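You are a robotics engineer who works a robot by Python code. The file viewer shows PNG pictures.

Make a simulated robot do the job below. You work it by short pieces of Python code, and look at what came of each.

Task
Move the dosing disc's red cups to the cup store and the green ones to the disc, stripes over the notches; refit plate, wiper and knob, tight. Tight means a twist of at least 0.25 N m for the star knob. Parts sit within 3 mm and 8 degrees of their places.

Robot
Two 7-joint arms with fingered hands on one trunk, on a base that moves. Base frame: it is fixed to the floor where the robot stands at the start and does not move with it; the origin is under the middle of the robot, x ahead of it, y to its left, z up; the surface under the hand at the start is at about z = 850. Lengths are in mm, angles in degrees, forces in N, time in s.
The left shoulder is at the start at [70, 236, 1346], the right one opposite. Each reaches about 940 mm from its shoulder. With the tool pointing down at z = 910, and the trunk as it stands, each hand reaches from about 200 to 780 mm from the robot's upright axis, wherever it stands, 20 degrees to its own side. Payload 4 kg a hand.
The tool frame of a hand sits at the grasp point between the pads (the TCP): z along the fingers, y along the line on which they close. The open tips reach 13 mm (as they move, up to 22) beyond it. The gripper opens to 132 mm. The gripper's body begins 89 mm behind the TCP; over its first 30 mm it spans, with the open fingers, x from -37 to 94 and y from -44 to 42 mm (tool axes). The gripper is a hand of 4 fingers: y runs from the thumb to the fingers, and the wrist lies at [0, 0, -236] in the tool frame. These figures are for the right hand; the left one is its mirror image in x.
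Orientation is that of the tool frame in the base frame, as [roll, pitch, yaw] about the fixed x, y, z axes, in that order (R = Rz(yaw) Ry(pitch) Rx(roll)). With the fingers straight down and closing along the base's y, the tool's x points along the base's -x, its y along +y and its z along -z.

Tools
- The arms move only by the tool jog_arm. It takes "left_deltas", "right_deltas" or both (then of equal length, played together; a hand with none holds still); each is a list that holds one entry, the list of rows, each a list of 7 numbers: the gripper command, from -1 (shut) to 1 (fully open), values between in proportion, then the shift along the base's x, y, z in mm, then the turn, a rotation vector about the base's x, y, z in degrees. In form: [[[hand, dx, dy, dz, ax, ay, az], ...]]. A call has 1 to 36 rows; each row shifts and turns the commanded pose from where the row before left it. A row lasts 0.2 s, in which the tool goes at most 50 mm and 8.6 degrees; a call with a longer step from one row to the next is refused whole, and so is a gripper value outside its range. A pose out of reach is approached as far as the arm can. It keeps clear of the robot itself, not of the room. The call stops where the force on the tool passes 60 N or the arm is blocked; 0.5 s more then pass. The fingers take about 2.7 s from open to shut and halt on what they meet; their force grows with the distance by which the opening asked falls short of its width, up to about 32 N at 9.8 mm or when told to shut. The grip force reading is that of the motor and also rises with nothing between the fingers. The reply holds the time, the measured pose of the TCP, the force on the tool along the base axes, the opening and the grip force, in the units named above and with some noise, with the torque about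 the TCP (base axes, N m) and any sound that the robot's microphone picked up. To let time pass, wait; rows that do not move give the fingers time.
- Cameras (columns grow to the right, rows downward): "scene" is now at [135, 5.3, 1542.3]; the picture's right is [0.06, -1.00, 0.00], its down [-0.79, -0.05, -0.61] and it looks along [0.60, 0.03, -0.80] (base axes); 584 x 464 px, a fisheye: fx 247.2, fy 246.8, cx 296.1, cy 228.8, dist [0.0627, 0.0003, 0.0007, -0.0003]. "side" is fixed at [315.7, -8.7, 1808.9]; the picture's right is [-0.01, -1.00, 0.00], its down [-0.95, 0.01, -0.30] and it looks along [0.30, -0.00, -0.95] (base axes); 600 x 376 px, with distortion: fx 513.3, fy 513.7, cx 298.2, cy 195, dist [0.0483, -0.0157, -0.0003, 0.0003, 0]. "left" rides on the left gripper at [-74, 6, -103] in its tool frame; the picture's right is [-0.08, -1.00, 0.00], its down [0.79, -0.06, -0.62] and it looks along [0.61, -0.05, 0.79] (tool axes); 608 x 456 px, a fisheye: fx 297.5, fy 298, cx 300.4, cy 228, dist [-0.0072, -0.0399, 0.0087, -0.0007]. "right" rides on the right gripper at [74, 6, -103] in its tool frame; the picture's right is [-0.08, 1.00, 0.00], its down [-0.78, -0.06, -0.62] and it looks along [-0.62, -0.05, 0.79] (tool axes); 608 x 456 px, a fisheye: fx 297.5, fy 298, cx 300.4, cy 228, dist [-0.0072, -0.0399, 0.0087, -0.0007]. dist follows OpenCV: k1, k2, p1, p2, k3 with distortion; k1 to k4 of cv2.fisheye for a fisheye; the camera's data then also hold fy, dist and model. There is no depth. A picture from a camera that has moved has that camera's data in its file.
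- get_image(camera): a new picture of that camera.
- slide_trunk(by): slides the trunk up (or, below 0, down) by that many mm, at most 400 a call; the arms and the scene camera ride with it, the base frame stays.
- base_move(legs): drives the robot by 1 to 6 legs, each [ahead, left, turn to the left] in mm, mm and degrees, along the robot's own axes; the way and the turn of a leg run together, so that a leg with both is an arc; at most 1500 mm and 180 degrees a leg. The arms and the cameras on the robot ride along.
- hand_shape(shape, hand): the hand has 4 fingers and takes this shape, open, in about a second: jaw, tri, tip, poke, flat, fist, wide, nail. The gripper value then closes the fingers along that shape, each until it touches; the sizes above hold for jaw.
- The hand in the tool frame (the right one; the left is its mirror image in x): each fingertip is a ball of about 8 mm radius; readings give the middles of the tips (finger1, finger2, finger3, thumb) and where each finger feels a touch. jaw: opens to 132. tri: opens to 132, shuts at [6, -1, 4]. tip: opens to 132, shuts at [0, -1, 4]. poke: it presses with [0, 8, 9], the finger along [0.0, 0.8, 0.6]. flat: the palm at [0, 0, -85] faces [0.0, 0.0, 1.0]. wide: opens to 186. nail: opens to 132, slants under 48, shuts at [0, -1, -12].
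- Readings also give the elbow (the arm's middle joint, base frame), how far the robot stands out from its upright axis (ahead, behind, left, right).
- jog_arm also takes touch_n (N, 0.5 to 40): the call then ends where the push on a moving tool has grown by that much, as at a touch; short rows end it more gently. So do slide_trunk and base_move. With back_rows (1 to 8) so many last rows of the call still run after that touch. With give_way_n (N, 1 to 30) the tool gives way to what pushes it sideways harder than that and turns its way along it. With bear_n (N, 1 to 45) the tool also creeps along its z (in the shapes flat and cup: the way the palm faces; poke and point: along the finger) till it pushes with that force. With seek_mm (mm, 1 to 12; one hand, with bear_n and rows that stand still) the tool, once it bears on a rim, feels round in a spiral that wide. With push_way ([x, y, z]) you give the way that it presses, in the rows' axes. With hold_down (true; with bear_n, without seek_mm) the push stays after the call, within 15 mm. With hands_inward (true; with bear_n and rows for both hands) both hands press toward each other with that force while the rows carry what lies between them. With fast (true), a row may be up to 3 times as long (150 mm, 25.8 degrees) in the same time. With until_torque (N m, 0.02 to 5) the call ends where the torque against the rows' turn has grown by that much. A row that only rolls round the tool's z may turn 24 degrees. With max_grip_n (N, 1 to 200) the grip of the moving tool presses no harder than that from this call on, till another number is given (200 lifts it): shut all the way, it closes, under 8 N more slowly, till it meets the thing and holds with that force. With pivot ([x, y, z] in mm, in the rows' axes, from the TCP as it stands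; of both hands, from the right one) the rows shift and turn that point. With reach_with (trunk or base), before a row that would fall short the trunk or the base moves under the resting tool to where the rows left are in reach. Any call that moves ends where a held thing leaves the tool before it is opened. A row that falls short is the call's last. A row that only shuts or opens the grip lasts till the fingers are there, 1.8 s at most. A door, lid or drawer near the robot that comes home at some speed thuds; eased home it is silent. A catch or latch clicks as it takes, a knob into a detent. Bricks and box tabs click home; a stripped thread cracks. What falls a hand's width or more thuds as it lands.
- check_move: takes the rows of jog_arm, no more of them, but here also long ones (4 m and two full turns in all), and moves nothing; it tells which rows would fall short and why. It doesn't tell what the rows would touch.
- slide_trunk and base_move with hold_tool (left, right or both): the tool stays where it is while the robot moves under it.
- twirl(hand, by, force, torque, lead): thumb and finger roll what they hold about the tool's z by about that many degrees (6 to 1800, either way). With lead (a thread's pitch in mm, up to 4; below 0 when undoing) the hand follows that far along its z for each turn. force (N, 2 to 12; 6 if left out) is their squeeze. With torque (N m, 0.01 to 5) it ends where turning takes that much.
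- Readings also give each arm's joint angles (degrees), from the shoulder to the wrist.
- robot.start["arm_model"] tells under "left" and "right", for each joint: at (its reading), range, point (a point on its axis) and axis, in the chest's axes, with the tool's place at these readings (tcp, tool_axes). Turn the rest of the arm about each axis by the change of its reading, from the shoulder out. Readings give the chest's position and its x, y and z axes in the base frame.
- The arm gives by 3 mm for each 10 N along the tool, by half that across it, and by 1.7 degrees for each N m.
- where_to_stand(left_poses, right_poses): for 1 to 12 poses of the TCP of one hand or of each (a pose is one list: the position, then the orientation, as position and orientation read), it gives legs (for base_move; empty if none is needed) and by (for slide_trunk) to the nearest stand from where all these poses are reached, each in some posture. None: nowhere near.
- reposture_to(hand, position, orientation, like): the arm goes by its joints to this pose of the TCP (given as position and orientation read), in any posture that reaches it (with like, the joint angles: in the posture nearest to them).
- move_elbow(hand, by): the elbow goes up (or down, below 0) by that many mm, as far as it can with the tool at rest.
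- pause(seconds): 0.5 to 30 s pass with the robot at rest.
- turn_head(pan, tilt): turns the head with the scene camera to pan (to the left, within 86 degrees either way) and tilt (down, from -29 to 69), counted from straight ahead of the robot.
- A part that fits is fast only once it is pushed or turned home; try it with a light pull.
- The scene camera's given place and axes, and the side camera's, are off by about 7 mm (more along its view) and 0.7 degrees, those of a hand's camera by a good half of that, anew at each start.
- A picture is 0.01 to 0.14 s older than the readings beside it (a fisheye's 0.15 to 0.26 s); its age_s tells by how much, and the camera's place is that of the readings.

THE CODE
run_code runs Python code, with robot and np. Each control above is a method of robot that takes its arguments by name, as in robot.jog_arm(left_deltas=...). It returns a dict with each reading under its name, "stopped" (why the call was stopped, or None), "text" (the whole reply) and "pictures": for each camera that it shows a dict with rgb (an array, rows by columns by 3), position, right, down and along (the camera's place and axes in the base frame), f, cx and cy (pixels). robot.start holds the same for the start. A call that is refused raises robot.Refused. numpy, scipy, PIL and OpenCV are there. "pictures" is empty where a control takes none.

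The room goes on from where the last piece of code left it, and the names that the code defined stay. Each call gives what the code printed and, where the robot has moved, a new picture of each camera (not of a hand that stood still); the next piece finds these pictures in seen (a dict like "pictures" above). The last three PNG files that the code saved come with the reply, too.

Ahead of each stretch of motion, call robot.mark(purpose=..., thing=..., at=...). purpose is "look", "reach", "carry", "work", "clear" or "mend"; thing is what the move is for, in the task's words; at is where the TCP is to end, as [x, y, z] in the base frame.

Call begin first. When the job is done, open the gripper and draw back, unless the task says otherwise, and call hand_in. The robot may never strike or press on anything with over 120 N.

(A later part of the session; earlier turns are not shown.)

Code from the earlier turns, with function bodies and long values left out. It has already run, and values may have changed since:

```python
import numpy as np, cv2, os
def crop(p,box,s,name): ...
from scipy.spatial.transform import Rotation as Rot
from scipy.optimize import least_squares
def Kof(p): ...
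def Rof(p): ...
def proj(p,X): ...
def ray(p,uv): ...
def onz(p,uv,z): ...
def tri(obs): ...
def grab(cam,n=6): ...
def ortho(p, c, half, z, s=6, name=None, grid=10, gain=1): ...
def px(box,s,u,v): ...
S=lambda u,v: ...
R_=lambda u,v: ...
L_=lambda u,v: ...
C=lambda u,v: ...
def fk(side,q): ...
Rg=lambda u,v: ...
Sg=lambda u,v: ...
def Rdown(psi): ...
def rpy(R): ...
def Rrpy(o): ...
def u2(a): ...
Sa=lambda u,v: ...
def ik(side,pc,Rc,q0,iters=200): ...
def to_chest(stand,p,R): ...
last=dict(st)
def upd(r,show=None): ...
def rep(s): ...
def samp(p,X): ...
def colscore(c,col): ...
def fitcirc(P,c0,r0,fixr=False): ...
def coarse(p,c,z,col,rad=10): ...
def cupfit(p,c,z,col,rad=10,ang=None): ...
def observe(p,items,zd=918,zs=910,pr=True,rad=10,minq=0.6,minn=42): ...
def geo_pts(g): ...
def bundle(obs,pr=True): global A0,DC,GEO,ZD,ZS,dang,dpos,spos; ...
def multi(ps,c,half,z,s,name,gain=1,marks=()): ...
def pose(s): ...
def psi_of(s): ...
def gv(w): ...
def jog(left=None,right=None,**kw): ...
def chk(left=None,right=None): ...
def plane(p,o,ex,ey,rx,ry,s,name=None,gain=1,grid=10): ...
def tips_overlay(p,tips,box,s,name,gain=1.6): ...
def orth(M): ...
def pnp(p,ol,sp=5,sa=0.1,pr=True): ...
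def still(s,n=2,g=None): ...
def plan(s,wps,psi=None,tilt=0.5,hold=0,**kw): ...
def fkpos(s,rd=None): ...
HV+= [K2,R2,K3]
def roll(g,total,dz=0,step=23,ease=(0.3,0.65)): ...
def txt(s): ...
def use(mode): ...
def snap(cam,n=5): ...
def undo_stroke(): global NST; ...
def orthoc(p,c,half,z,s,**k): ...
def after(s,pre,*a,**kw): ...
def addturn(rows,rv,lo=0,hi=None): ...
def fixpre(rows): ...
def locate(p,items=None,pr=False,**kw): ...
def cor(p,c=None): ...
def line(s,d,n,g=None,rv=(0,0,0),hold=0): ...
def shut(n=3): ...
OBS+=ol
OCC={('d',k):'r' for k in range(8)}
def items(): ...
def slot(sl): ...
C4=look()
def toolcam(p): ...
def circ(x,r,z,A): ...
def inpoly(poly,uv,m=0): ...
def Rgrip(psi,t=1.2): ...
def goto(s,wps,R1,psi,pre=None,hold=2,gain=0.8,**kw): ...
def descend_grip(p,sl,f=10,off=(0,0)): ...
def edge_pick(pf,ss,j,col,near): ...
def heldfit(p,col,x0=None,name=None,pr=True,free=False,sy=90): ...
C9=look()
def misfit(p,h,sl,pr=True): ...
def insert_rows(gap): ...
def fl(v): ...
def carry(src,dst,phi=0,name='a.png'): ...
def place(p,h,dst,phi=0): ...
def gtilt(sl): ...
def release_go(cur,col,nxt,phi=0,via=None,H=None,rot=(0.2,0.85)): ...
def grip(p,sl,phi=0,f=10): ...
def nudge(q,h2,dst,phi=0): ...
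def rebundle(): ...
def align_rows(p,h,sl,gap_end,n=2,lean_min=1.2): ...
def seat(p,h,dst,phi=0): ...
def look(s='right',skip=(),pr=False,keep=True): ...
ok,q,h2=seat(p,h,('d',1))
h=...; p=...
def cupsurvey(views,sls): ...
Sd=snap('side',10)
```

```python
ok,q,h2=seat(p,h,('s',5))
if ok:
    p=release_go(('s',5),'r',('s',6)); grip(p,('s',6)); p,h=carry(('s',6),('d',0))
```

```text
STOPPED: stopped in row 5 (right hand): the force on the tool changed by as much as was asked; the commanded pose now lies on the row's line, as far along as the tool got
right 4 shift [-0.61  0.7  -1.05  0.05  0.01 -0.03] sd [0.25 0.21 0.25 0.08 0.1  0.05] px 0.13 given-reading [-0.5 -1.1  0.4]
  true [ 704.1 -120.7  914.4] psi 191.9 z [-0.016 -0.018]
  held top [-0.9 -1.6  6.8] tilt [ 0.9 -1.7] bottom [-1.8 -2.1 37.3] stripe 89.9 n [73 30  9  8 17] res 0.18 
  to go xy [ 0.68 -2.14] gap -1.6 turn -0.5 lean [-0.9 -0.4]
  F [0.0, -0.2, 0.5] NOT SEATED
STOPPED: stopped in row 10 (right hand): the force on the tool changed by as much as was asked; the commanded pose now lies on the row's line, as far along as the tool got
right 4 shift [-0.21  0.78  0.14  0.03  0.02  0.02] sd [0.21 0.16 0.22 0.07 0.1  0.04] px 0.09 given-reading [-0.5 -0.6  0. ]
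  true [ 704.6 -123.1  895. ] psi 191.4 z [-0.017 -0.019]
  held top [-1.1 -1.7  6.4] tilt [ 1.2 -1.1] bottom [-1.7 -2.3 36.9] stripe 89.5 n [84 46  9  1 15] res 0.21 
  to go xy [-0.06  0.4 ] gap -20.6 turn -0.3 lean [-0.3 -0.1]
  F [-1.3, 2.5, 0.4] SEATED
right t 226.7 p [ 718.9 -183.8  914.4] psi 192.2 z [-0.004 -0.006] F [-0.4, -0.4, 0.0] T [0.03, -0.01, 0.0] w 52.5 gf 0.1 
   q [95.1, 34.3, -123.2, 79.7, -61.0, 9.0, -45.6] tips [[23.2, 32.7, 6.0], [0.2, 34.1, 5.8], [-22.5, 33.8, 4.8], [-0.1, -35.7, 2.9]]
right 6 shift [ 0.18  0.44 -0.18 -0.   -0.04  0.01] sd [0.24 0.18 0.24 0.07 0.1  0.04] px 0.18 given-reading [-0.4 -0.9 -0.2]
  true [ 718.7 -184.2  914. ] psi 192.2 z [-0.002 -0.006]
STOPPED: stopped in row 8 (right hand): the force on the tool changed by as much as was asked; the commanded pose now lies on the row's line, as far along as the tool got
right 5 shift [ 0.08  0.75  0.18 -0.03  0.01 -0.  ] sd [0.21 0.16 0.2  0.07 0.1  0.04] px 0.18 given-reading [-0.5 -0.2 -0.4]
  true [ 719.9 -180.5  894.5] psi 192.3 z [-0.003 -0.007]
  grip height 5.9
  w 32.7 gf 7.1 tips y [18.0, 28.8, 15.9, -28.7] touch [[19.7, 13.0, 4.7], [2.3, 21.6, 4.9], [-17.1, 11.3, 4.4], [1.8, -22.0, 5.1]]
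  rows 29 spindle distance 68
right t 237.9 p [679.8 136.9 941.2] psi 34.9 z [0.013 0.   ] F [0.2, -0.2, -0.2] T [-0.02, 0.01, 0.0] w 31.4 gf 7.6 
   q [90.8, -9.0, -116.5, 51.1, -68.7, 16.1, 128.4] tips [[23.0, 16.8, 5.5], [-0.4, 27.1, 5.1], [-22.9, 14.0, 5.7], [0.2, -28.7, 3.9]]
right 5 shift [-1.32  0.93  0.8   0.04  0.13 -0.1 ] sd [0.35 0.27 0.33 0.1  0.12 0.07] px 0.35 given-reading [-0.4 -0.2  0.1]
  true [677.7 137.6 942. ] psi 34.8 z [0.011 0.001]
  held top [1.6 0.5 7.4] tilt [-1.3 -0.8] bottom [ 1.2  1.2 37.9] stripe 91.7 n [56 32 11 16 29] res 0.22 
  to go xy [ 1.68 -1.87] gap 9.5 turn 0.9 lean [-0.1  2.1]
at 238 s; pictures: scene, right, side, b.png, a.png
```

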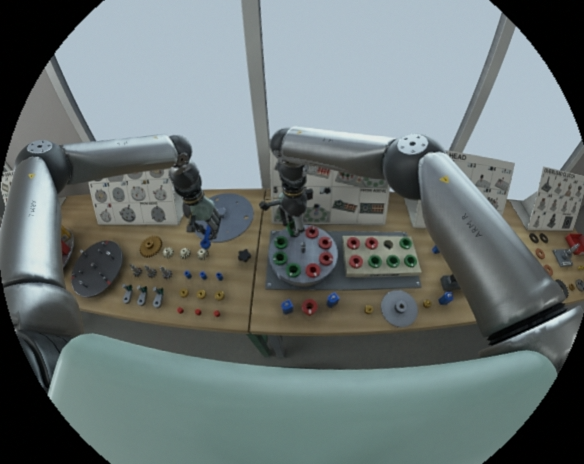

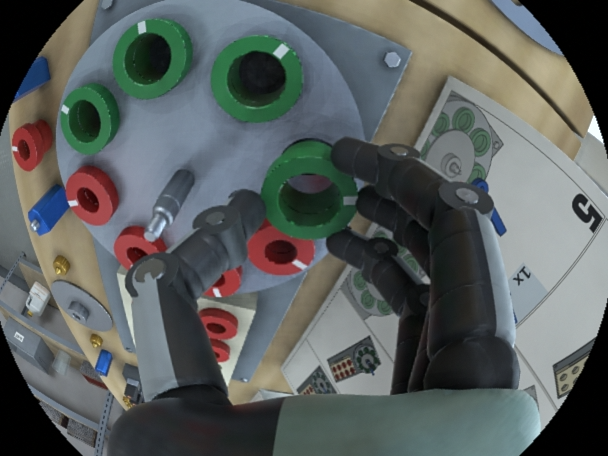

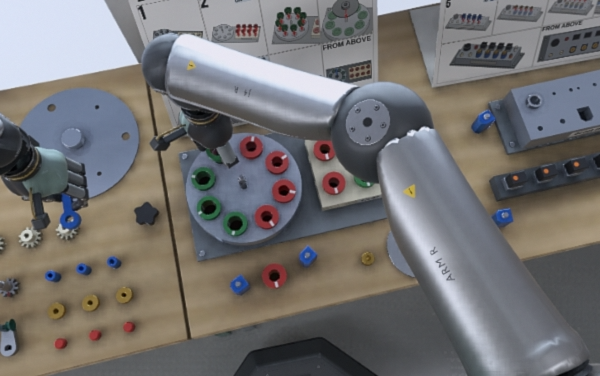

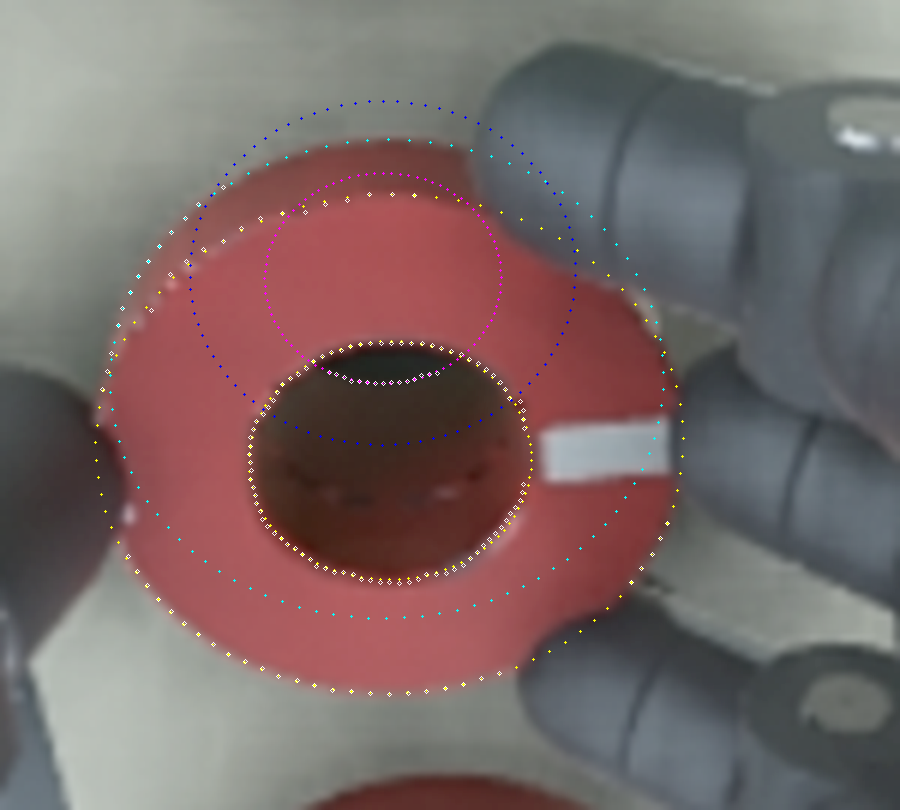

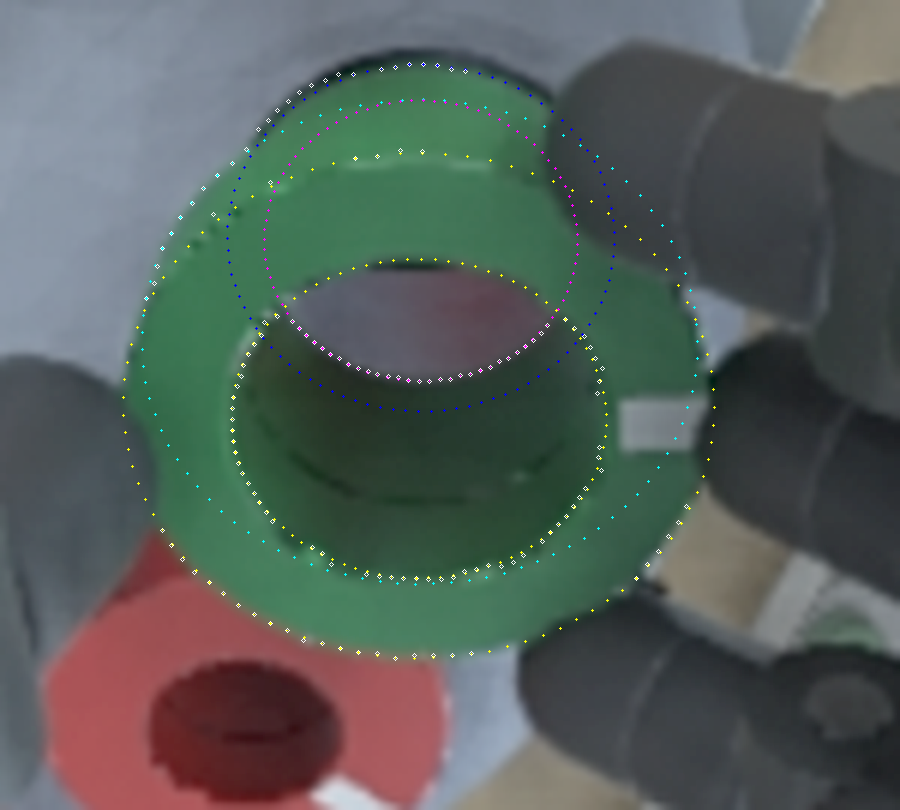

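```python
def refit(h,dst,phi,name='b.png'):
    q=look(keep=False); h2=heldfit(q,h['col'],x0=h['x'],name=name,sy=90+phi); h2['yaw']-=0.8; h2['col']=h['col']; return q,h2,misfit(q,h2,dst)
def place(p,h,dst,phi=0):
    dxy,gap,da,tv=misfit(p,h,dst,pr=False)
    assert np.linalg.norm(dxy)<6 and 3<gap<16 and abs(da)<8 and h['res']<0.45 and h['n'][3]+h['n'][4]>15,(dxy,gap,da,h)
    if np.linalg.norm(dxy)>0.5 or np.linalg.norm(tv)>1.2 or abs(da)>1.5:
        jog(right=align_rows(p,h,dst,2.5,n=2)+shut(2))
        p,h,(dxy,gap,da,tv)=refit(h,dst,phi); assert np.linalg.norm(dxy)<4
    rows=insert_rows(gap)
    if np.linalg.norm(dxy)>0.35: rows=[[-1,float(dxy[0]),float(dxy[1]),-1,0,0,0]]+rows
    jog(right=rows,touch_n=3)
    q,h2,m=refit(h,dst,phi)
    print('  F',last['right_force'],'SEATED' if m[1]<-18.8 else 'NOT SEATED'); return m[1]<-18.8,q,h2
ok,q,h2=seat(p,h,('d',0))
if ok:
    p=release_go(('d',0),'g',('d',4),H=982,rot=(0.17,0.85)); grip(p,('d',4)); p,h=carry(('d',4),('s',6))
```

```text
right 5 shift [ 0.39 -0.37  0.46  0.04  0.18 -0.08] sd [0.37 0.25 0.33 0.09 0.13 0.07] px 0.34 given-reading [-1.2 -0.7 -0.6]
  true [680.5 136.4 934.9] psi 35.8 z [-0.017  0.003]
  held top [1.7 0.5 7.1] tilt [-1.3 -0.7] bottom [ 1.3  1.2 37.6] stripe 91.4 n [70 33  8 19 29] res 0.14 
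  to go xy [ 0.03 -0.87] gap 2.7 turn -0.3 lean [-0.4  0.5]
STOPPED: stopped in row 10 (right hand): the force on the tool changed by as much as was asked; the commanded pose now lies on the row's line, as far along as the tool got
right 5 shift [-0.82 -0.78  0.56  0.05  0.1  -0.1 ] sd [0.24 0.21 0.26 0.09 0.09 0.06] px 0.32 given-reading [-1.2 -0.9  0.3]
  true [680.3 135.3 912. ] psi 35.8 z [-0.017  0.002]
  held top [1.6 0.9 7.1] tilt [-1.2 -0.8] bottom [ 1.2  1.5 37.6] stripe 91.2 n [79 48  8  0 28] res 0.26 
  to go xy [-0.06  0.26] gap -20.2 turn -0.5 lean [-0.2  0.5]
  F [0.9, -1.2, 0.9] SEATED
right t 249.5 p [557.6  50.3 933.8] psi 214.8 z [-0.025 -0.019] F [1.0, 1.1, -0.5] T [-0.01, -0.03, 0.02] w 52.5 gf 0.1 
   q [105.3, 3.3, -130.8, 98.4, -49.4, 11.1, -21.7] tips [[23.2, 34.4, 5.9], [0.3, 34.5, 5.3], [-23.0, 34.4, 4.5], [0.0, -35.6, 3.6]]
right 6 shift [-0.7  -1.27 -0.32 -0.02  0.01 -0.02] sd [0.24 0.22 0.23 0.09 0.08 0.06] px 0.27 given-reading [-0.8 -0.3 -0.6]
  true [556.1  48.7 932.8] psi 214.8 z [-0.025 -0.019]
STOPPED: stopped in row 7 (right hand): the force on the tool changed by as much as was asked; the commanded pose now lies on the row's line, as far along as the tool got
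right 6 shift [-0.27  0.62  1.07 -0.11 -0.02 -0.03] sd [0.2  0.22 0.22 0.11 0.07 0.06] px 0.29 given-reading [-0.1 -0.4 -0.6]
  true [555.5  51.2 911.2] psi 214.8 z [-0.019 -0.009]
  grip height 6.5
  w 31.4 gf 9.9 tips y [16.9, 26.7, 13.3, -29.7] touch [[18.7, 12.2, 5.0], [0.6, 20.6, 5.2], [-18.6, 9.5, 5.1], [2.6, -23.7, 4.6]]
  rows 17 spindle distance 76
right t 258.3 p [ 719.1 -182.9  924.8] psi 192.3 z [-0.017 -0.011] F [0.2, -0.3, -0.1] T [-0.02, 0.02, 0.02] w 31.4 gf 9.6 
   q [97.1, 33.2, -125.4, 79.5, -60.8, 11.8, -45.0] tips [[22.9, 15.4, 5.6], [0.6, 26.7, 4.3], [-22.6, 13.3, 5.0], [0.3, -28.4, 3.8]]
right 4 shift [ 0.29 -0.8  -0.69 -0.   -0.02  0.09] sd [0.27 0.23 0.29 0.08 0.1  0.05] px 0.2 given-reading [-0.1  0.8 -0.1]
  true [ 719.2 -183.   924. ] psi 192.4 z [-0.018 -0.009]
  held top [ 1.4 -0.4  6.2] tilt [ 1.6 -1.1] bottom [ 0.8 -1.3 36.7] stripe 92.3 n [75 20  9 17 19] res 0.21 
  to go xy [-0.84  2.03] gap 8.7 turn 1.4 lean [-0.9  0.2]
at 258 s; pictures: scene, right, side, b.png, a.png
```

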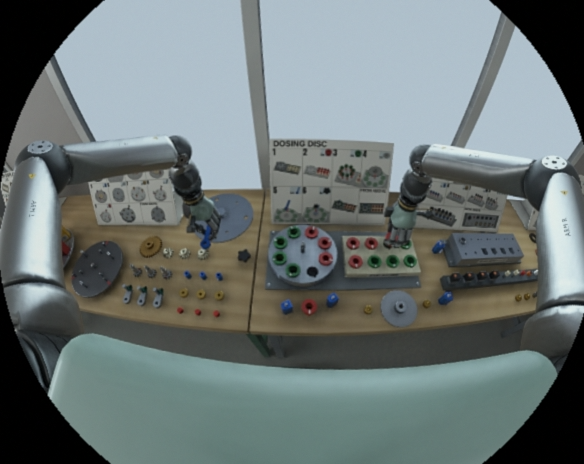

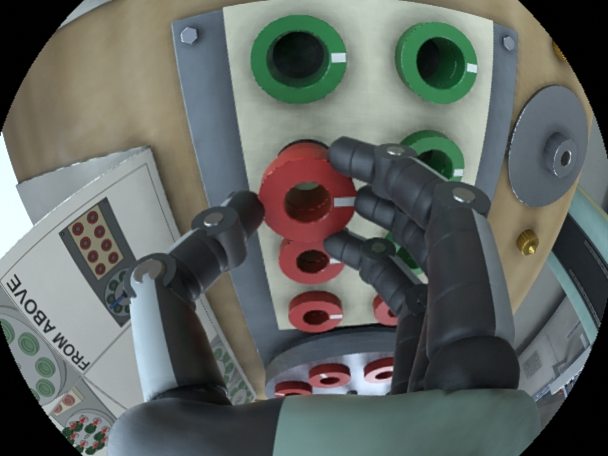

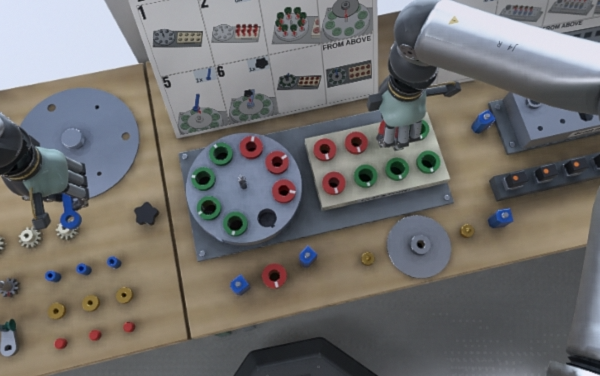

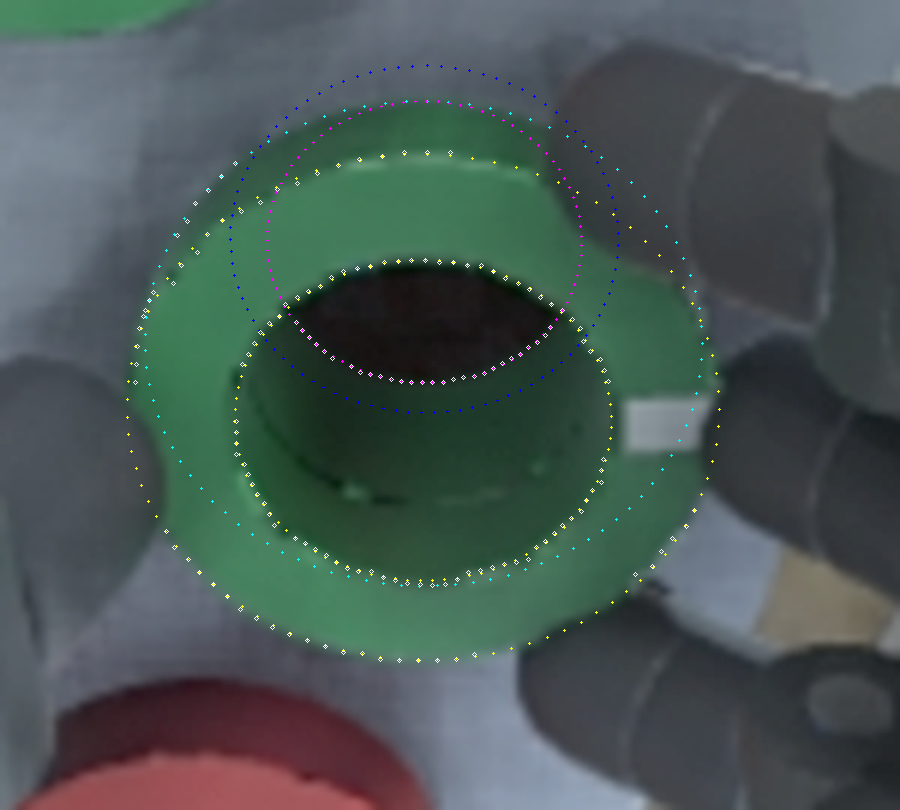

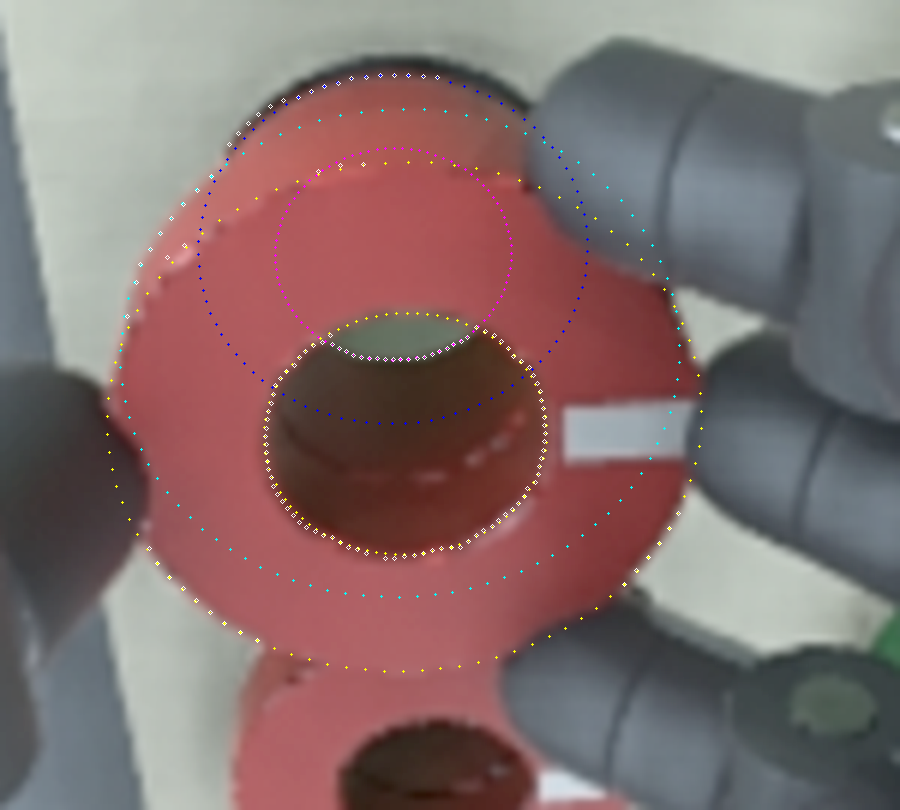

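```python
ok,q,h2=seat(p,h,('s',6))
if ok:
    p=release_go(('s',6),'r',('s',7)); grip(p,('s',7)); p,h=carry(('s',7),('d',4))
```

```text
right 4 shift [ 0.26 -0.07  0.74  0.03 -0.03  0.02] sd [0.26 0.22 0.29 0.08 0.1  0.05] px 0.21 given-reading [-0.3 -0.2 -0.1]
  true [ 717.2 -180.2  917.9] psi 193.5 z [-0.02 -0.01]
  held top [ 1.5 -0.4  6.1] tilt [ 1.5 -1.1] bottom [ 0.9 -1.2 36.5] stripe 92.0 n [70 21  8 12 19] res 0.20 
  to go xy [ 1.3  -0.64] gap 2.7 turn 0.1 lean [-0.8  0.1]
STOPPED: stopped in row 5 (right hand): the force on the tool changed by as much as was asked; the commanded pose now lies on the row's line, as far along as the tool got
right 4 shift [ 0.68  0.97 -0.43 -0.02 -0.02  0.02] sd [0.25 0.21 0.25 0.08 0.1  0.05] px 0.17 given-reading [-0.  -0.9 -0.6]
  true [ 719.1 -180.3  912.2] psi 193.5 z [-0.021 -0.01 ]
  held top [ 1.4 -0.3  6.2] tilt [ 0.8 -1. ] bottom [ 0.9 -0.7 36.7] stripe 91.9 n [79 31  9 17 17] res 0.17 
  to go xy [-0.08 -0.45] gap -3.1 turn -0.1 lean [-0.6 -0.7]
  F [-1.5, 0.2, 0.0] NOT SEATED
STOPPED: stopped in row 9 (right hand): the force on the tool changed by as much as was asked; the commanded pose now lies on the row's line, as far along as the tool got
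right 4 shift [-0.25  0.17  0.37  0.01 -0.02  0.06] sd [0.21 0.16 0.22 0.07 0.1  0.05] px 0.13 given-reading [-1.3 -0.6  0.1]
  true [ 719.2 -180.5  894.5] psi 193.4 z [-0.02 -0.01]
  held top [ 1.5 -0.1  5.9] tilt [ 1.3 -0.6] bottom [ 1.2 -0.8 36.4] stripe 91.7 n [87 47  9  0 16] res 0.20 
  to go xy [-0.36 -0.02] gap -20.5 turn -0.2 lean [-0.3 -0. ]
  F [-1.5, 0.7, -0.1] SEATED
right t 266.4 p [ 731.6 -240.9  916.4] psi 192.6 z [-0.     0.002] F [-0.5, -0.3, 0.7] T [0.0, 0.02, -0.01] w 53.1 gf 0.0 
   q [95.8, 40.0, -123.3, 77.4, -61.7, 10.5, -53.7] tips [[23.3, 34.4, 5.0], [0.3, 34.0, 4.8], [-22.8, 33.7, 5.1], [0.1, -36.6, 2.1]]
right 3 shift [0.24 0.   1.1  0.   0.   0.05] sd [0.3  0.31 0.56 0.1  0.1  0.08] px 0.18 given-reading [-0.5 -0.7 -0.7]
  true [ 731.3 -241.6  916.8] psi 192.7 z [-0.001  0.003]
STOPPED: stopped in row 7 (right hand): the force on the tool changed by as much as was asked; the commanded pose now lies on the row's line, as far along as the tool got
right 3 shift [ 0.35 -0.43  0.32  0.01  0.    0.09] sd [0.28 0.3  0.53 0.1  0.1  0.08] px 0.21 given-reading [-0.4  0.2 -0.3]
  true [ 733.  -241.9  894.6] psi 192.7 z [-0.002  0.002]
  grip height 5.9
  w 32.8 gf 6.9 tips y [15.9, 27.7, 15.3, -30.2] touch [[19.8, 11.0, 4.6], [0.3, 21.5, 5.6], [-18.1, 9.7, 4.8], [0.6, -22.8, 4.0]]
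  rows 18 spindle distance 76
right t 275.5 p [556.   51.3 940.8] psi 214.8 z [-0.019 -0.007] F [-0.6, 0.5, -0.2] T [0.0, 0.0, -0.01] w 32.7 gf 7.6 
   q [95.7, 11.3, -113.1, 98.2, -67.7, 3.3, -28.5] tips [[23.2, 15.9, 4.7], [-0.6, 26.8, 4.6], [-23.1, 15.3, 5.4], [0.1, -30.2, 3.2]]
right 5 shift [-0.71  0.63  0.83 -0.04 -0.01 -0.01] sd [0.26 0.26 0.29 0.1  0.08 0.07] px 0.42 given-reading [-0.3 -0.5  0.6]
  true [555.   51.3 942.2] psi 214.9 z [-0.018 -0.007]
  held top [-0.  -1.   6.7] tilt [-0.9  0.5] bottom [ 0.2 -0.5 37.2] stripe 90.8 n [65 22 10 16 27] res 0.23 
  to go xy [ 0.3  -0.81] gap 10.3 turn -0.0 lean [ 1.3 -1.5]
at 276 s; pictures: scene, right, side, b.png, a.png
```

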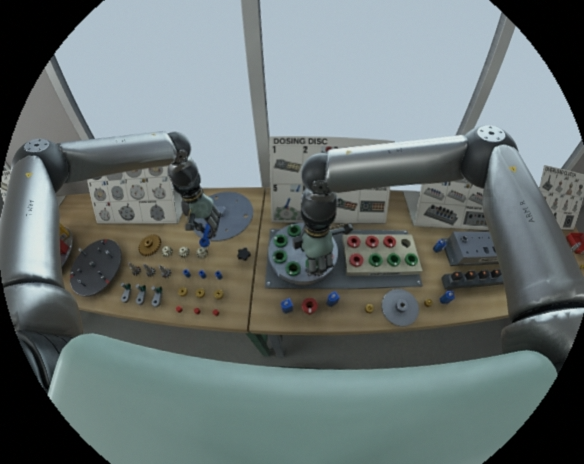

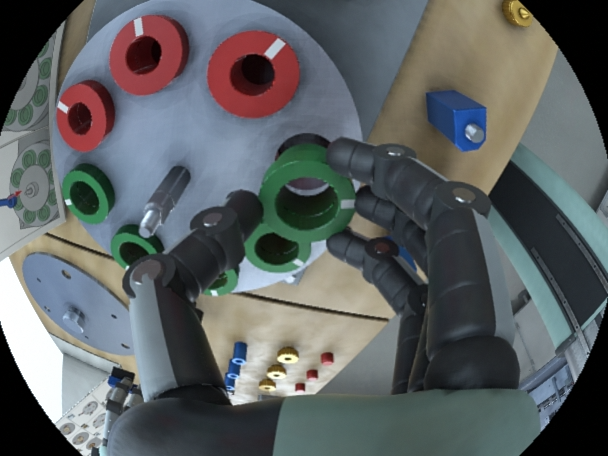

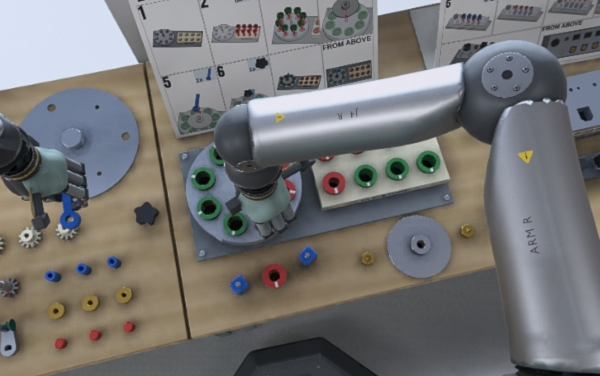

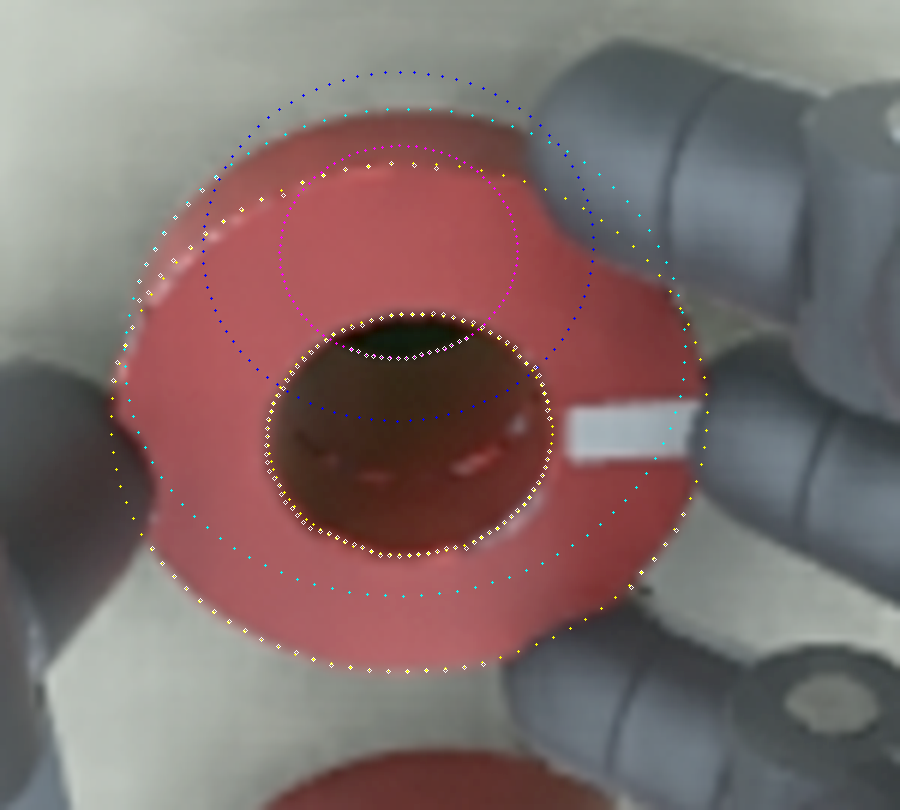

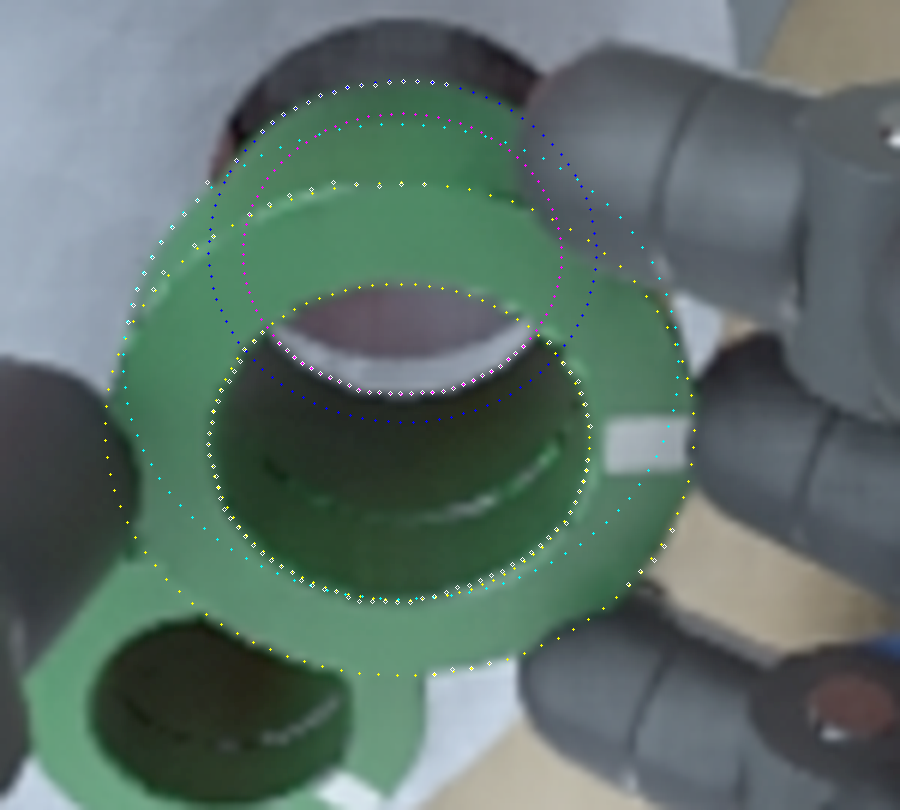

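```python
def place(p,h,dst,phi=0):
    dxy,gap,da,tv=misfit(p,h,dst,pr=False)
    assert np.linalg.norm(dxy)<6 and 3<gap<16 and abs(da)<8 and h['res']<0.45 and h['n'][3]+h['n'][4]>15,(dxy,gap,da,h)
    if np.linalg.norm(dxy)>0.5 or np.linalg.norm(tv)>1.2 or abs(da)>1.5:
        jog(right=align_rows(p,h,dst,2.0,n=2)+shut(2))
        p,h,(dxy,gap,da,tv)=refit(h,dst,phi); assert np.linalg.norm(dxy)<4
    rows=insert_rows(gap)
    if np.linalg.norm(dxy)>0.35: rows=[[-1,float(dxy[0]),float(dxy[1]),-0.7,0,0,0]]+rows
    jog(right=rows,touch_n=4)
    q,h2,m=refit(h,dst,phi)
    print('  F',last['right_force'],'SEATED' if m[1]<-18.8 else 'NOT SEATED'); return m[1]<-18.8,q,h2
ok,q,h2=seat(p,h,('d',4))
if ok:
    p=release_go(('d',4),'g',('d',5)); grip(p,('d',5)); p,h=carry(('d',5),('s',7))
```

```text
right 5 shift [-0.25 -1.13  0.02 -0.04  0.   -0.05] sd [0.25 0.24 0.28 0.1  0.08 0.07] px 0.27 given-reading [-1.1 -0.7 -0.7]
  true [555.1  47.3 933.1] psi 214.9 z [0.002 0.003]
  held top [ 0.  -0.9  6.7] tilt [-0.9  0.4] bottom [ 0.2 -0.4 37.2] stripe 90.9 n [82 25 10 18 27] res 0.23 
  to go xy [-0.49  2.92] gap 1.2 turn 0.1 lean [ 0.7 -0.3]
STOPPED: stopped in row 10 (right hand): the force on the tool changed by as much as was asked; the commanded pose now lies on the row's line, as far along as the tool got
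right 5 shift [ 0.11 -0.22  0.31 -0.09  0.02 -0.07] sd [0.2  0.22 0.28 0.11 0.07 0.07] px 0.42 given-reading [-0.4  0.1 -0.6]
  true [554.3  49.9 911. ] psi 214.9 z [0.003 0.003]
  held top [ 0.2 -0.8  6.3] tilt [-0.2 -0.1] bottom [ 0.2 -0.7 36.8] stripe 91.8 n [87 46  9  1  5] res 0.26 
  to go xy [0.06 0.02] gap -20.5 turn 0.9 lean [-0.1 -0. ]
  F [0.1, 0.3, 0.7] SEATED
right t 282.9 p [604.1  19.4 930.3] psi 259.7 z [-0.    -0.021] F [-0.2, 0.6, -0.3] T [0.0, 0.0, 0.01] w 52.3 gf 0.1 
   q [99.2, 12.4, -121.4, 93.7, -61.2, 6.9, -79.2] tips [[23.0, 33.7, 4.9], [-0.3, 35.3, 4.4], [-22.7, 33.4, 4.8], [0.0, -35.9, 2.9]]
right 8 shift [ 0.49  1.86 -0.05  0.01  0.03  0.11] sd [0.23 0.2  0.15 0.06 0.09 0.04] px 0.29 given-reading [-1.  -0.7  0.3]
  true [603.5  20.4 930.6] psi 259.9 z [-0.002 -0.02 ]
STOPPED: stopped in row 8 (right hand): the force on the tool changed by as much as was asked; the commanded pose now lies on the row's line, as far along as the tool got
right 8 shift [ 0.4   0.09 -0.11  0.09  0.01  0.02] sd [0.19 0.17 0.12 0.06 0.08 0.04] px 0.29 given-reading [-1.7 -0.3  0.5]
  true [603.6  18.6 911. ] psi 259.9 z [-0.003 -0.019]
  grip height 6.3
  w 32.5 gf 7.1 tips y [15.7, 26.9, 15.4, -29.7] touch [[18.8, 12.4, 5.5], [1.4, 21.3, 4.8], [-18.0, 9.6, 4.6], [0.5, -23.3, 4.0]]
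  rows 18 spindle distance 76
right t 291.9 p [ 732.7 -241.9  924.6] psi 192.5 z [-0.021 -0.003] F [0.1, -0.5, 0.4] T [-0.02, 0.02, 0.01] w 31.8 gf 8.6 
   q [96.4, 39.6, -122.9, 76.6, -63.6, 11.8, -54.2] tips [[23.5, 15.7, 5.2], [-0.1, 26.9, 4.5], [-23.2, 14.2, 4.4], [0.5, -29.7, 3.2]]
right 2 shift [-0.62 -1.    0.59  0.    0.   -0.05] sd [0.45 1.01 1.08 0.1  0.1  0.1 ] px 0.18 given-reading [-1.6 -0.6  0. ]
  true [ 730.5 -243.5  925.2] psi 192.4 z [-0.02  -0.002]
  held top [ 0.5 -0.7  6.6] tilt [ 1.2 -0.7] bottom [ 0.1 -1.4 37.1] stripe 91.6 n [73 21 10 11 17] res 0.16 
  to go xy [1.28 0.98] gap 9.5 turn 0.8 lean [-0.9 -0.2]
at 292 s; pictures: scene, right, side, b.png, a.png
```

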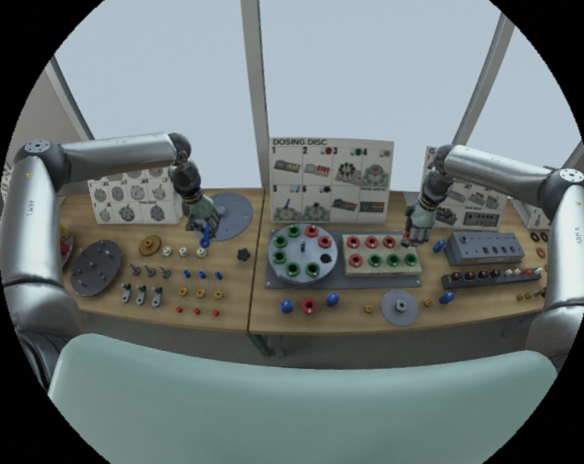

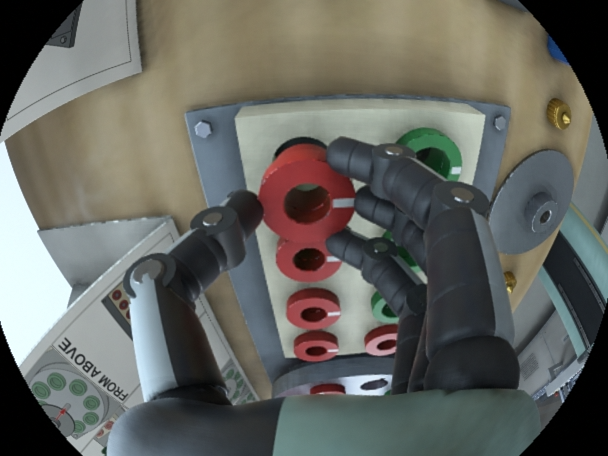

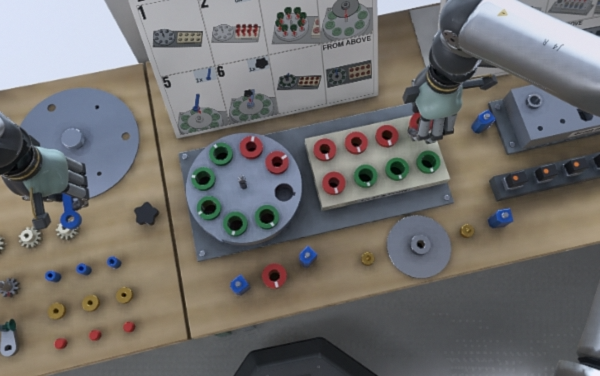

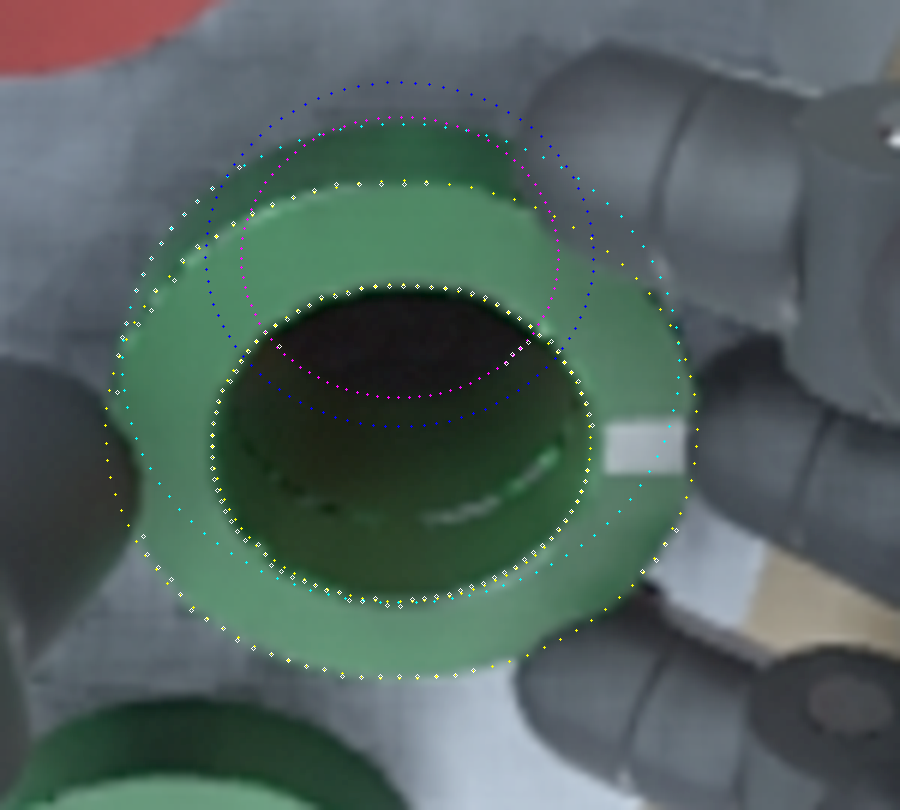

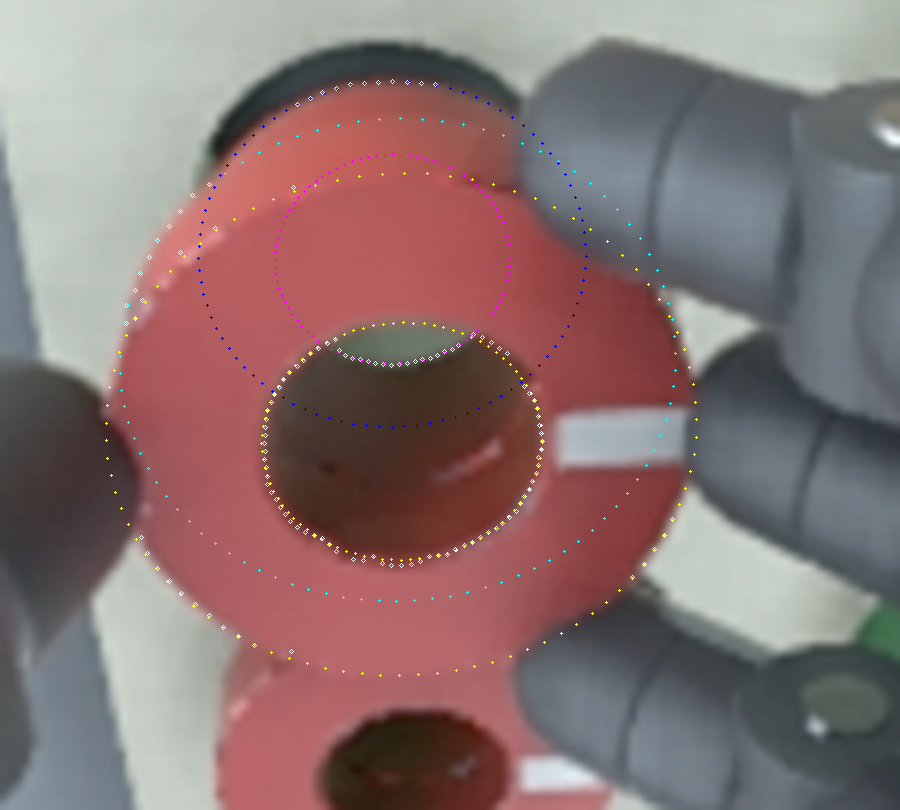

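```python
def rimpts(p,sl):
    c,z,a=slot(sl); q=cor(p); ca=np.degrees(np.arctan2(*(q['position'][:2]-c)[::-1])); P=[]
    rs=np.arange(14.5,21.6,0.15)
    for A in ca+np.arange(-80,81,4.):
        X=np.c_[c+np.outer(rs,u2(A)),np.full(len(rs),z-10)]; im=samp(q,X); L=im.mean(1); d=L[8:]-L[:-8]; k=d.argmax()
        if d[k]<28 or k<2 or k>len(d)-3: continue
        ins,out=im[max(k-1,0)],im[min(k+10,len(rs)-1)]
        if np.ptp(ins)>28 or np.ptp(out)>35 or ins.mean()>0.62*out.mean() or out.mean()<85: continue
        lo,hi=max(k-6,0),min(k+7,len(d)); w=np.clip(d[lo:hi]-0.6*d[k],0,None); r=(w*rs[4:-4][lo:hi]).sum()/w.sum()
        P.append(c+r*u2(A))
    return np.array(P)
for v,sl in [(C4,('d',3)),(C9,('d',3))]+[(HV[-1],('s',7))]:
    P=rimpts(v,sl); c=slot(sl)[0]; cc,r,e=fitcirc(P,c,18); c2,_,e2=fitcirc(P,c,18,fixr=True); print(sl,len(P),(cc-c).round(2),round(r,2),round(e,2),'| R18',(c2-c).round(2),round(e2,2))
for v in HV[-30:]:
    for sl in [('s',k) for k in range(8)]+[('d',k) for k in range(8)]:
        c,z,a=slot(sl)
        if v['cam']=='right' and np.linalg.norm(v['tcp'][:2]-c)<6 and v['tcp'][2]-z>33 and v['tips'][1][1]<32:
            P=rimpts(v,sl)
            if len(P)>8: c2,_,e2=fitcirc(P,c,18,fixr=True); print(sl,len(P),'in tool frame',(v['Rt'].T@np.r_[c2-c,0])[:2].round(2),round(e2,2))
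```

```text
('d', 3) 32 [-0.33  0.08] 17.75 0.04 | R18 [-0.3   0.38] 0.06
('d', 3) 30 [ 0.29 -0.86] 17.73 0.03 | R18 [ 0.29 -0.55] 0.05
('s', 7) 31 [-0.44 -0.66] 17.68 0.03 | R18 [-0.59 -0.32] 0.05
('d', 3) 32 in tool frame [-0.33  0.36] 0.06
('d', 3) 30 in tool frame [ 0.49 -0.38] 0.05
('s', 0) 26 in tool frame [ 0.23 -0.05] 0.06
('d', 2) 29 in tool frame [0.45 1.14] 0.06
('s', 4) 27 in tool frame [0.1  0.16] 0.05
('d', 1) 30 in tool frame [ 0.13 -0.13] 0.06
('s', 5) 28 in tool frame [0.12 0.24] 0.06
('d', 0) 11 in tool frame [-0.26 -0.32] 0.02
('s', 6) 22 in tool frame [0.03 0.14] 0.04
('d', 4) 33 in tool frame [0.17 0.09] 0.06
('s', 7) 31 in tool frame [0.19 0.64] 0.05
at 292 s; pictures: none, as the robot has not moved
```

```python
def rimfix(p,sl):
    P=rimpts(p,sl)
    if len(P)<14: return
    c=slot(sl)[0]; r=least_squares(lambda v:np.r_[(np.hypot(*(P-c-v).T)-17.85)/0.35,v/0.5],[0,0],loss='soft_l1'); d=np.r_[r.x,0]
    p['true']=p['true']-d; p['fix']=dict(p['fix']); p['fix']['position']=p['fix']['position']-d; print('  rim',len(P),r.x.round(2))
def align_rows(p,h,sl,gap_end,n=2,lean_min=2.0):
    dxy,gap,da,tv=misfit(p,h,sl,pr=False); rv=np.r_[0.55*tv[:2] if np.linalg.norm(tv)>lean_min else (0,0),da if abs(da)>0.6 else 0]
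    v=p['Rtrue']@h['bot']; sh=v-Rot.from_rotvec(np.radians(rv)).as_matrix()@v
    return line('right',np.r_[dxy,gap_end-gap]+sh,n,rv=rv)
def refit(h,dst,phi,name='b.png',rim=False):
    q=look(keep=False)
    if rim: rimfix(q,dst)
    h2=heldfit(q,h['col'],x0=h['x'],name=name,sy=90+phi); h2['yaw']-=0.8; h2['col']=h['col']; return q,h2,misfit(q,h2,dst)
def place(p,h,dst,phi=0):
    rimfix(p,dst); dxy,gap,da,tv=misfit(p,h,dst)
    assert np.linalg.norm(dxy)<6 and 3<gap<16 and abs(da)<8 and h['res']<0.45 and h['n'][3]+h['n'][4]>15,(dxy,gap,da,h)
    if np.linalg.norm(dxy)>0.5 or np.linalg.norm(tv)>2 or abs(da)>1.5:
        jog(right=align_rows(p,h,dst,2.0,n=2)+shut(2))
        p,h,(dxy,gap,da,tv)=refit(h,dst,phi,rim=True); assert np.linalg.norm(dxy)<4
    rows=insert_rows(gap)
    if np.linalg.norm(dxy)>0.35: rows=[[-1,float(dxy[0]),float(dxy[1]),-0.7,0,0,0]]+rows
    jog(right=rows,touch_n=4)
    q,h2,m=refit(h,dst,phi)
    print('  F',last['right_force'],'SEATED' if m[1]<-18.5 else 'NOT SEATED'); return m[1]<-18.5,q,h2
ok,q,h2=seat(p,h,('s',7))
if ok:
    p=release_go(('s',7),'r',('s',3)); grip(p,('s',3)); p,h=carry(('s',3),('d',5))
```

```text
rim 31 [-0.5  -0.47]
  to go xy [0.79 0.51] gap 9.5 turn 0.8 lean [-0.9 -0.2]
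right 2 shift [ 0.11 -0.6   0.3   0.    0.   -0.02] sd [0.43 1.01 1.05 0.1  0.1  0.09] px 0.07 given-reading [-0.8 -0.3  0.8]
  true [ 731.8 -243.1  918.6] psi 193.2 z [-0.021 -0.003]
  rim 21 [-0.22 -0.71]
  held top [ 0.6 -0.7  6.5] tilt [ 1.2 -1.2] bottom [-0.1 -1.3 37. ] stripe 91.8 n [73 22  9 10 18] res 0.20 
  to go xy [-0.12 -0.2 ] gap 2.9 turn 0.2 lean [-1.3 -0.3]
STOPPED: stopped in row 9 (right hand): the force on the tool changed by as much as was asked; the commanded pose now lies on the row's line, as far along as the tool got
right 2 shift [-0.58 -0.43 -0.07  0.    0.   -0.04] sd [0.41 1.09 0.96 0.1  0.1  0.1 ] px 0.1 given-reading [-0.6 -0.8 -0.3]
  true [ 731.5 -243.   894.9] psi 193.2 z [-0.021 -0.002]
  held top [ 0.2 -0.6  6.1] tilt [ 1.4 -0.2] bottom [ 0.1 -1.3 36.6] stripe 91.9 n [82 45  9  0 14] res 0.22 
  to go xy [0.4  0.61] gap -20.4 turn 0.2 lean [-0.4  0.2]
  F [0.5, 2.9, 0.3] SEATED
right t 298.7 p [ 664.  -257.5  915.5] psi 192.2 z [-0.015 -0.005] F [-0.4, 0.3, 0.0] T [0.04, 0.01, 0.01] w 52.2 gf 0.1 
   q [96.6, 49.8, -121.5, 93.9, -63.9, 3.0, -48.6] tips [[22.8, 34.4, 5.4], [0.1, 33.9, 4.9], [-23.2, 33.7, 5.3], [0.6, -35.6, 4.4]]
right 5 shift [-0.64  0.58 -0.9   0.01 -0.06  0.04] sd [0.29 0.22 0.33 0.08 0.1  0.06] px 0.11 given-reading [-0.6 -0.2  0.2]
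  true [ 662.8 -257.1  914.8] psi 192.3 z [-0.015 -0.004]
STOPPED: stopped in row 8 (right hand): the force on the tool changed by as much as was asked; the commanded pose now lies on the row's line, as far along as the tool got
right 5 shift [-0.02  0.09 -0.18  0.02 -0.06  0.04] sd [0.26 0.2  0.3  0.08 0.09 0.06] px 0.14 given-reading [-0.6 -0.1  0. ]
  true [ 665.2 -258.4  894.7] psi 192.3 z [-0.015 -0.004]
  grip height 6.0
  w 32.4 gf 9.9 tips y [15.0, 28.3, 15.5, -30.5] touch [[18.1, 10.0, 5.1], [-0.3, 20.7, 4.4], [-19.1, 10.4, 5.6], [-0.7, -22.4, 3.1]]
  rows 18 spindle distance 76
right t 307.7 p [604.4  18.3 941.1] psi 259.7 z [-0.007 -0.018] F [-0.4, 0.4, -0.1] T [0.02, -0.01, -0.02] w 32.1 gf 9.9 
   q [97.4, 14.2, -117.4, 93.3, -64.9, 5.8, -81.0] tips [[23.8, 15.0, 4.8], [-0.8, 26.9, 5.4], [-22.6, 15.0, 5.4], [-0.5, -30.5, 3.6]]
right 7 shift [-0.5   1.48 -0.08  0.03 -0.04  0.01] sd [0.25 0.22 0.16 0.06 0.09 0.04] px 0.29 given-reading [-0.1 -0.5 -0.1]
  true [603.8  19.4 940.9] psi 259.8 z [-0.006 -0.016]
  held top [-0.6 -0.5  6.5] tilt [ 1.5 -0.7] bottom [-1.  -1.4 37. ] stripe 91.5 n [66 19  9 14 29] res 0.17 
  to go xy [ 1.35 -1.39] gap 9.3 turn 0.9 lean [-0.7 -0.8]
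at 308 s; pictures: scene, right, side, b.png, a.png
```

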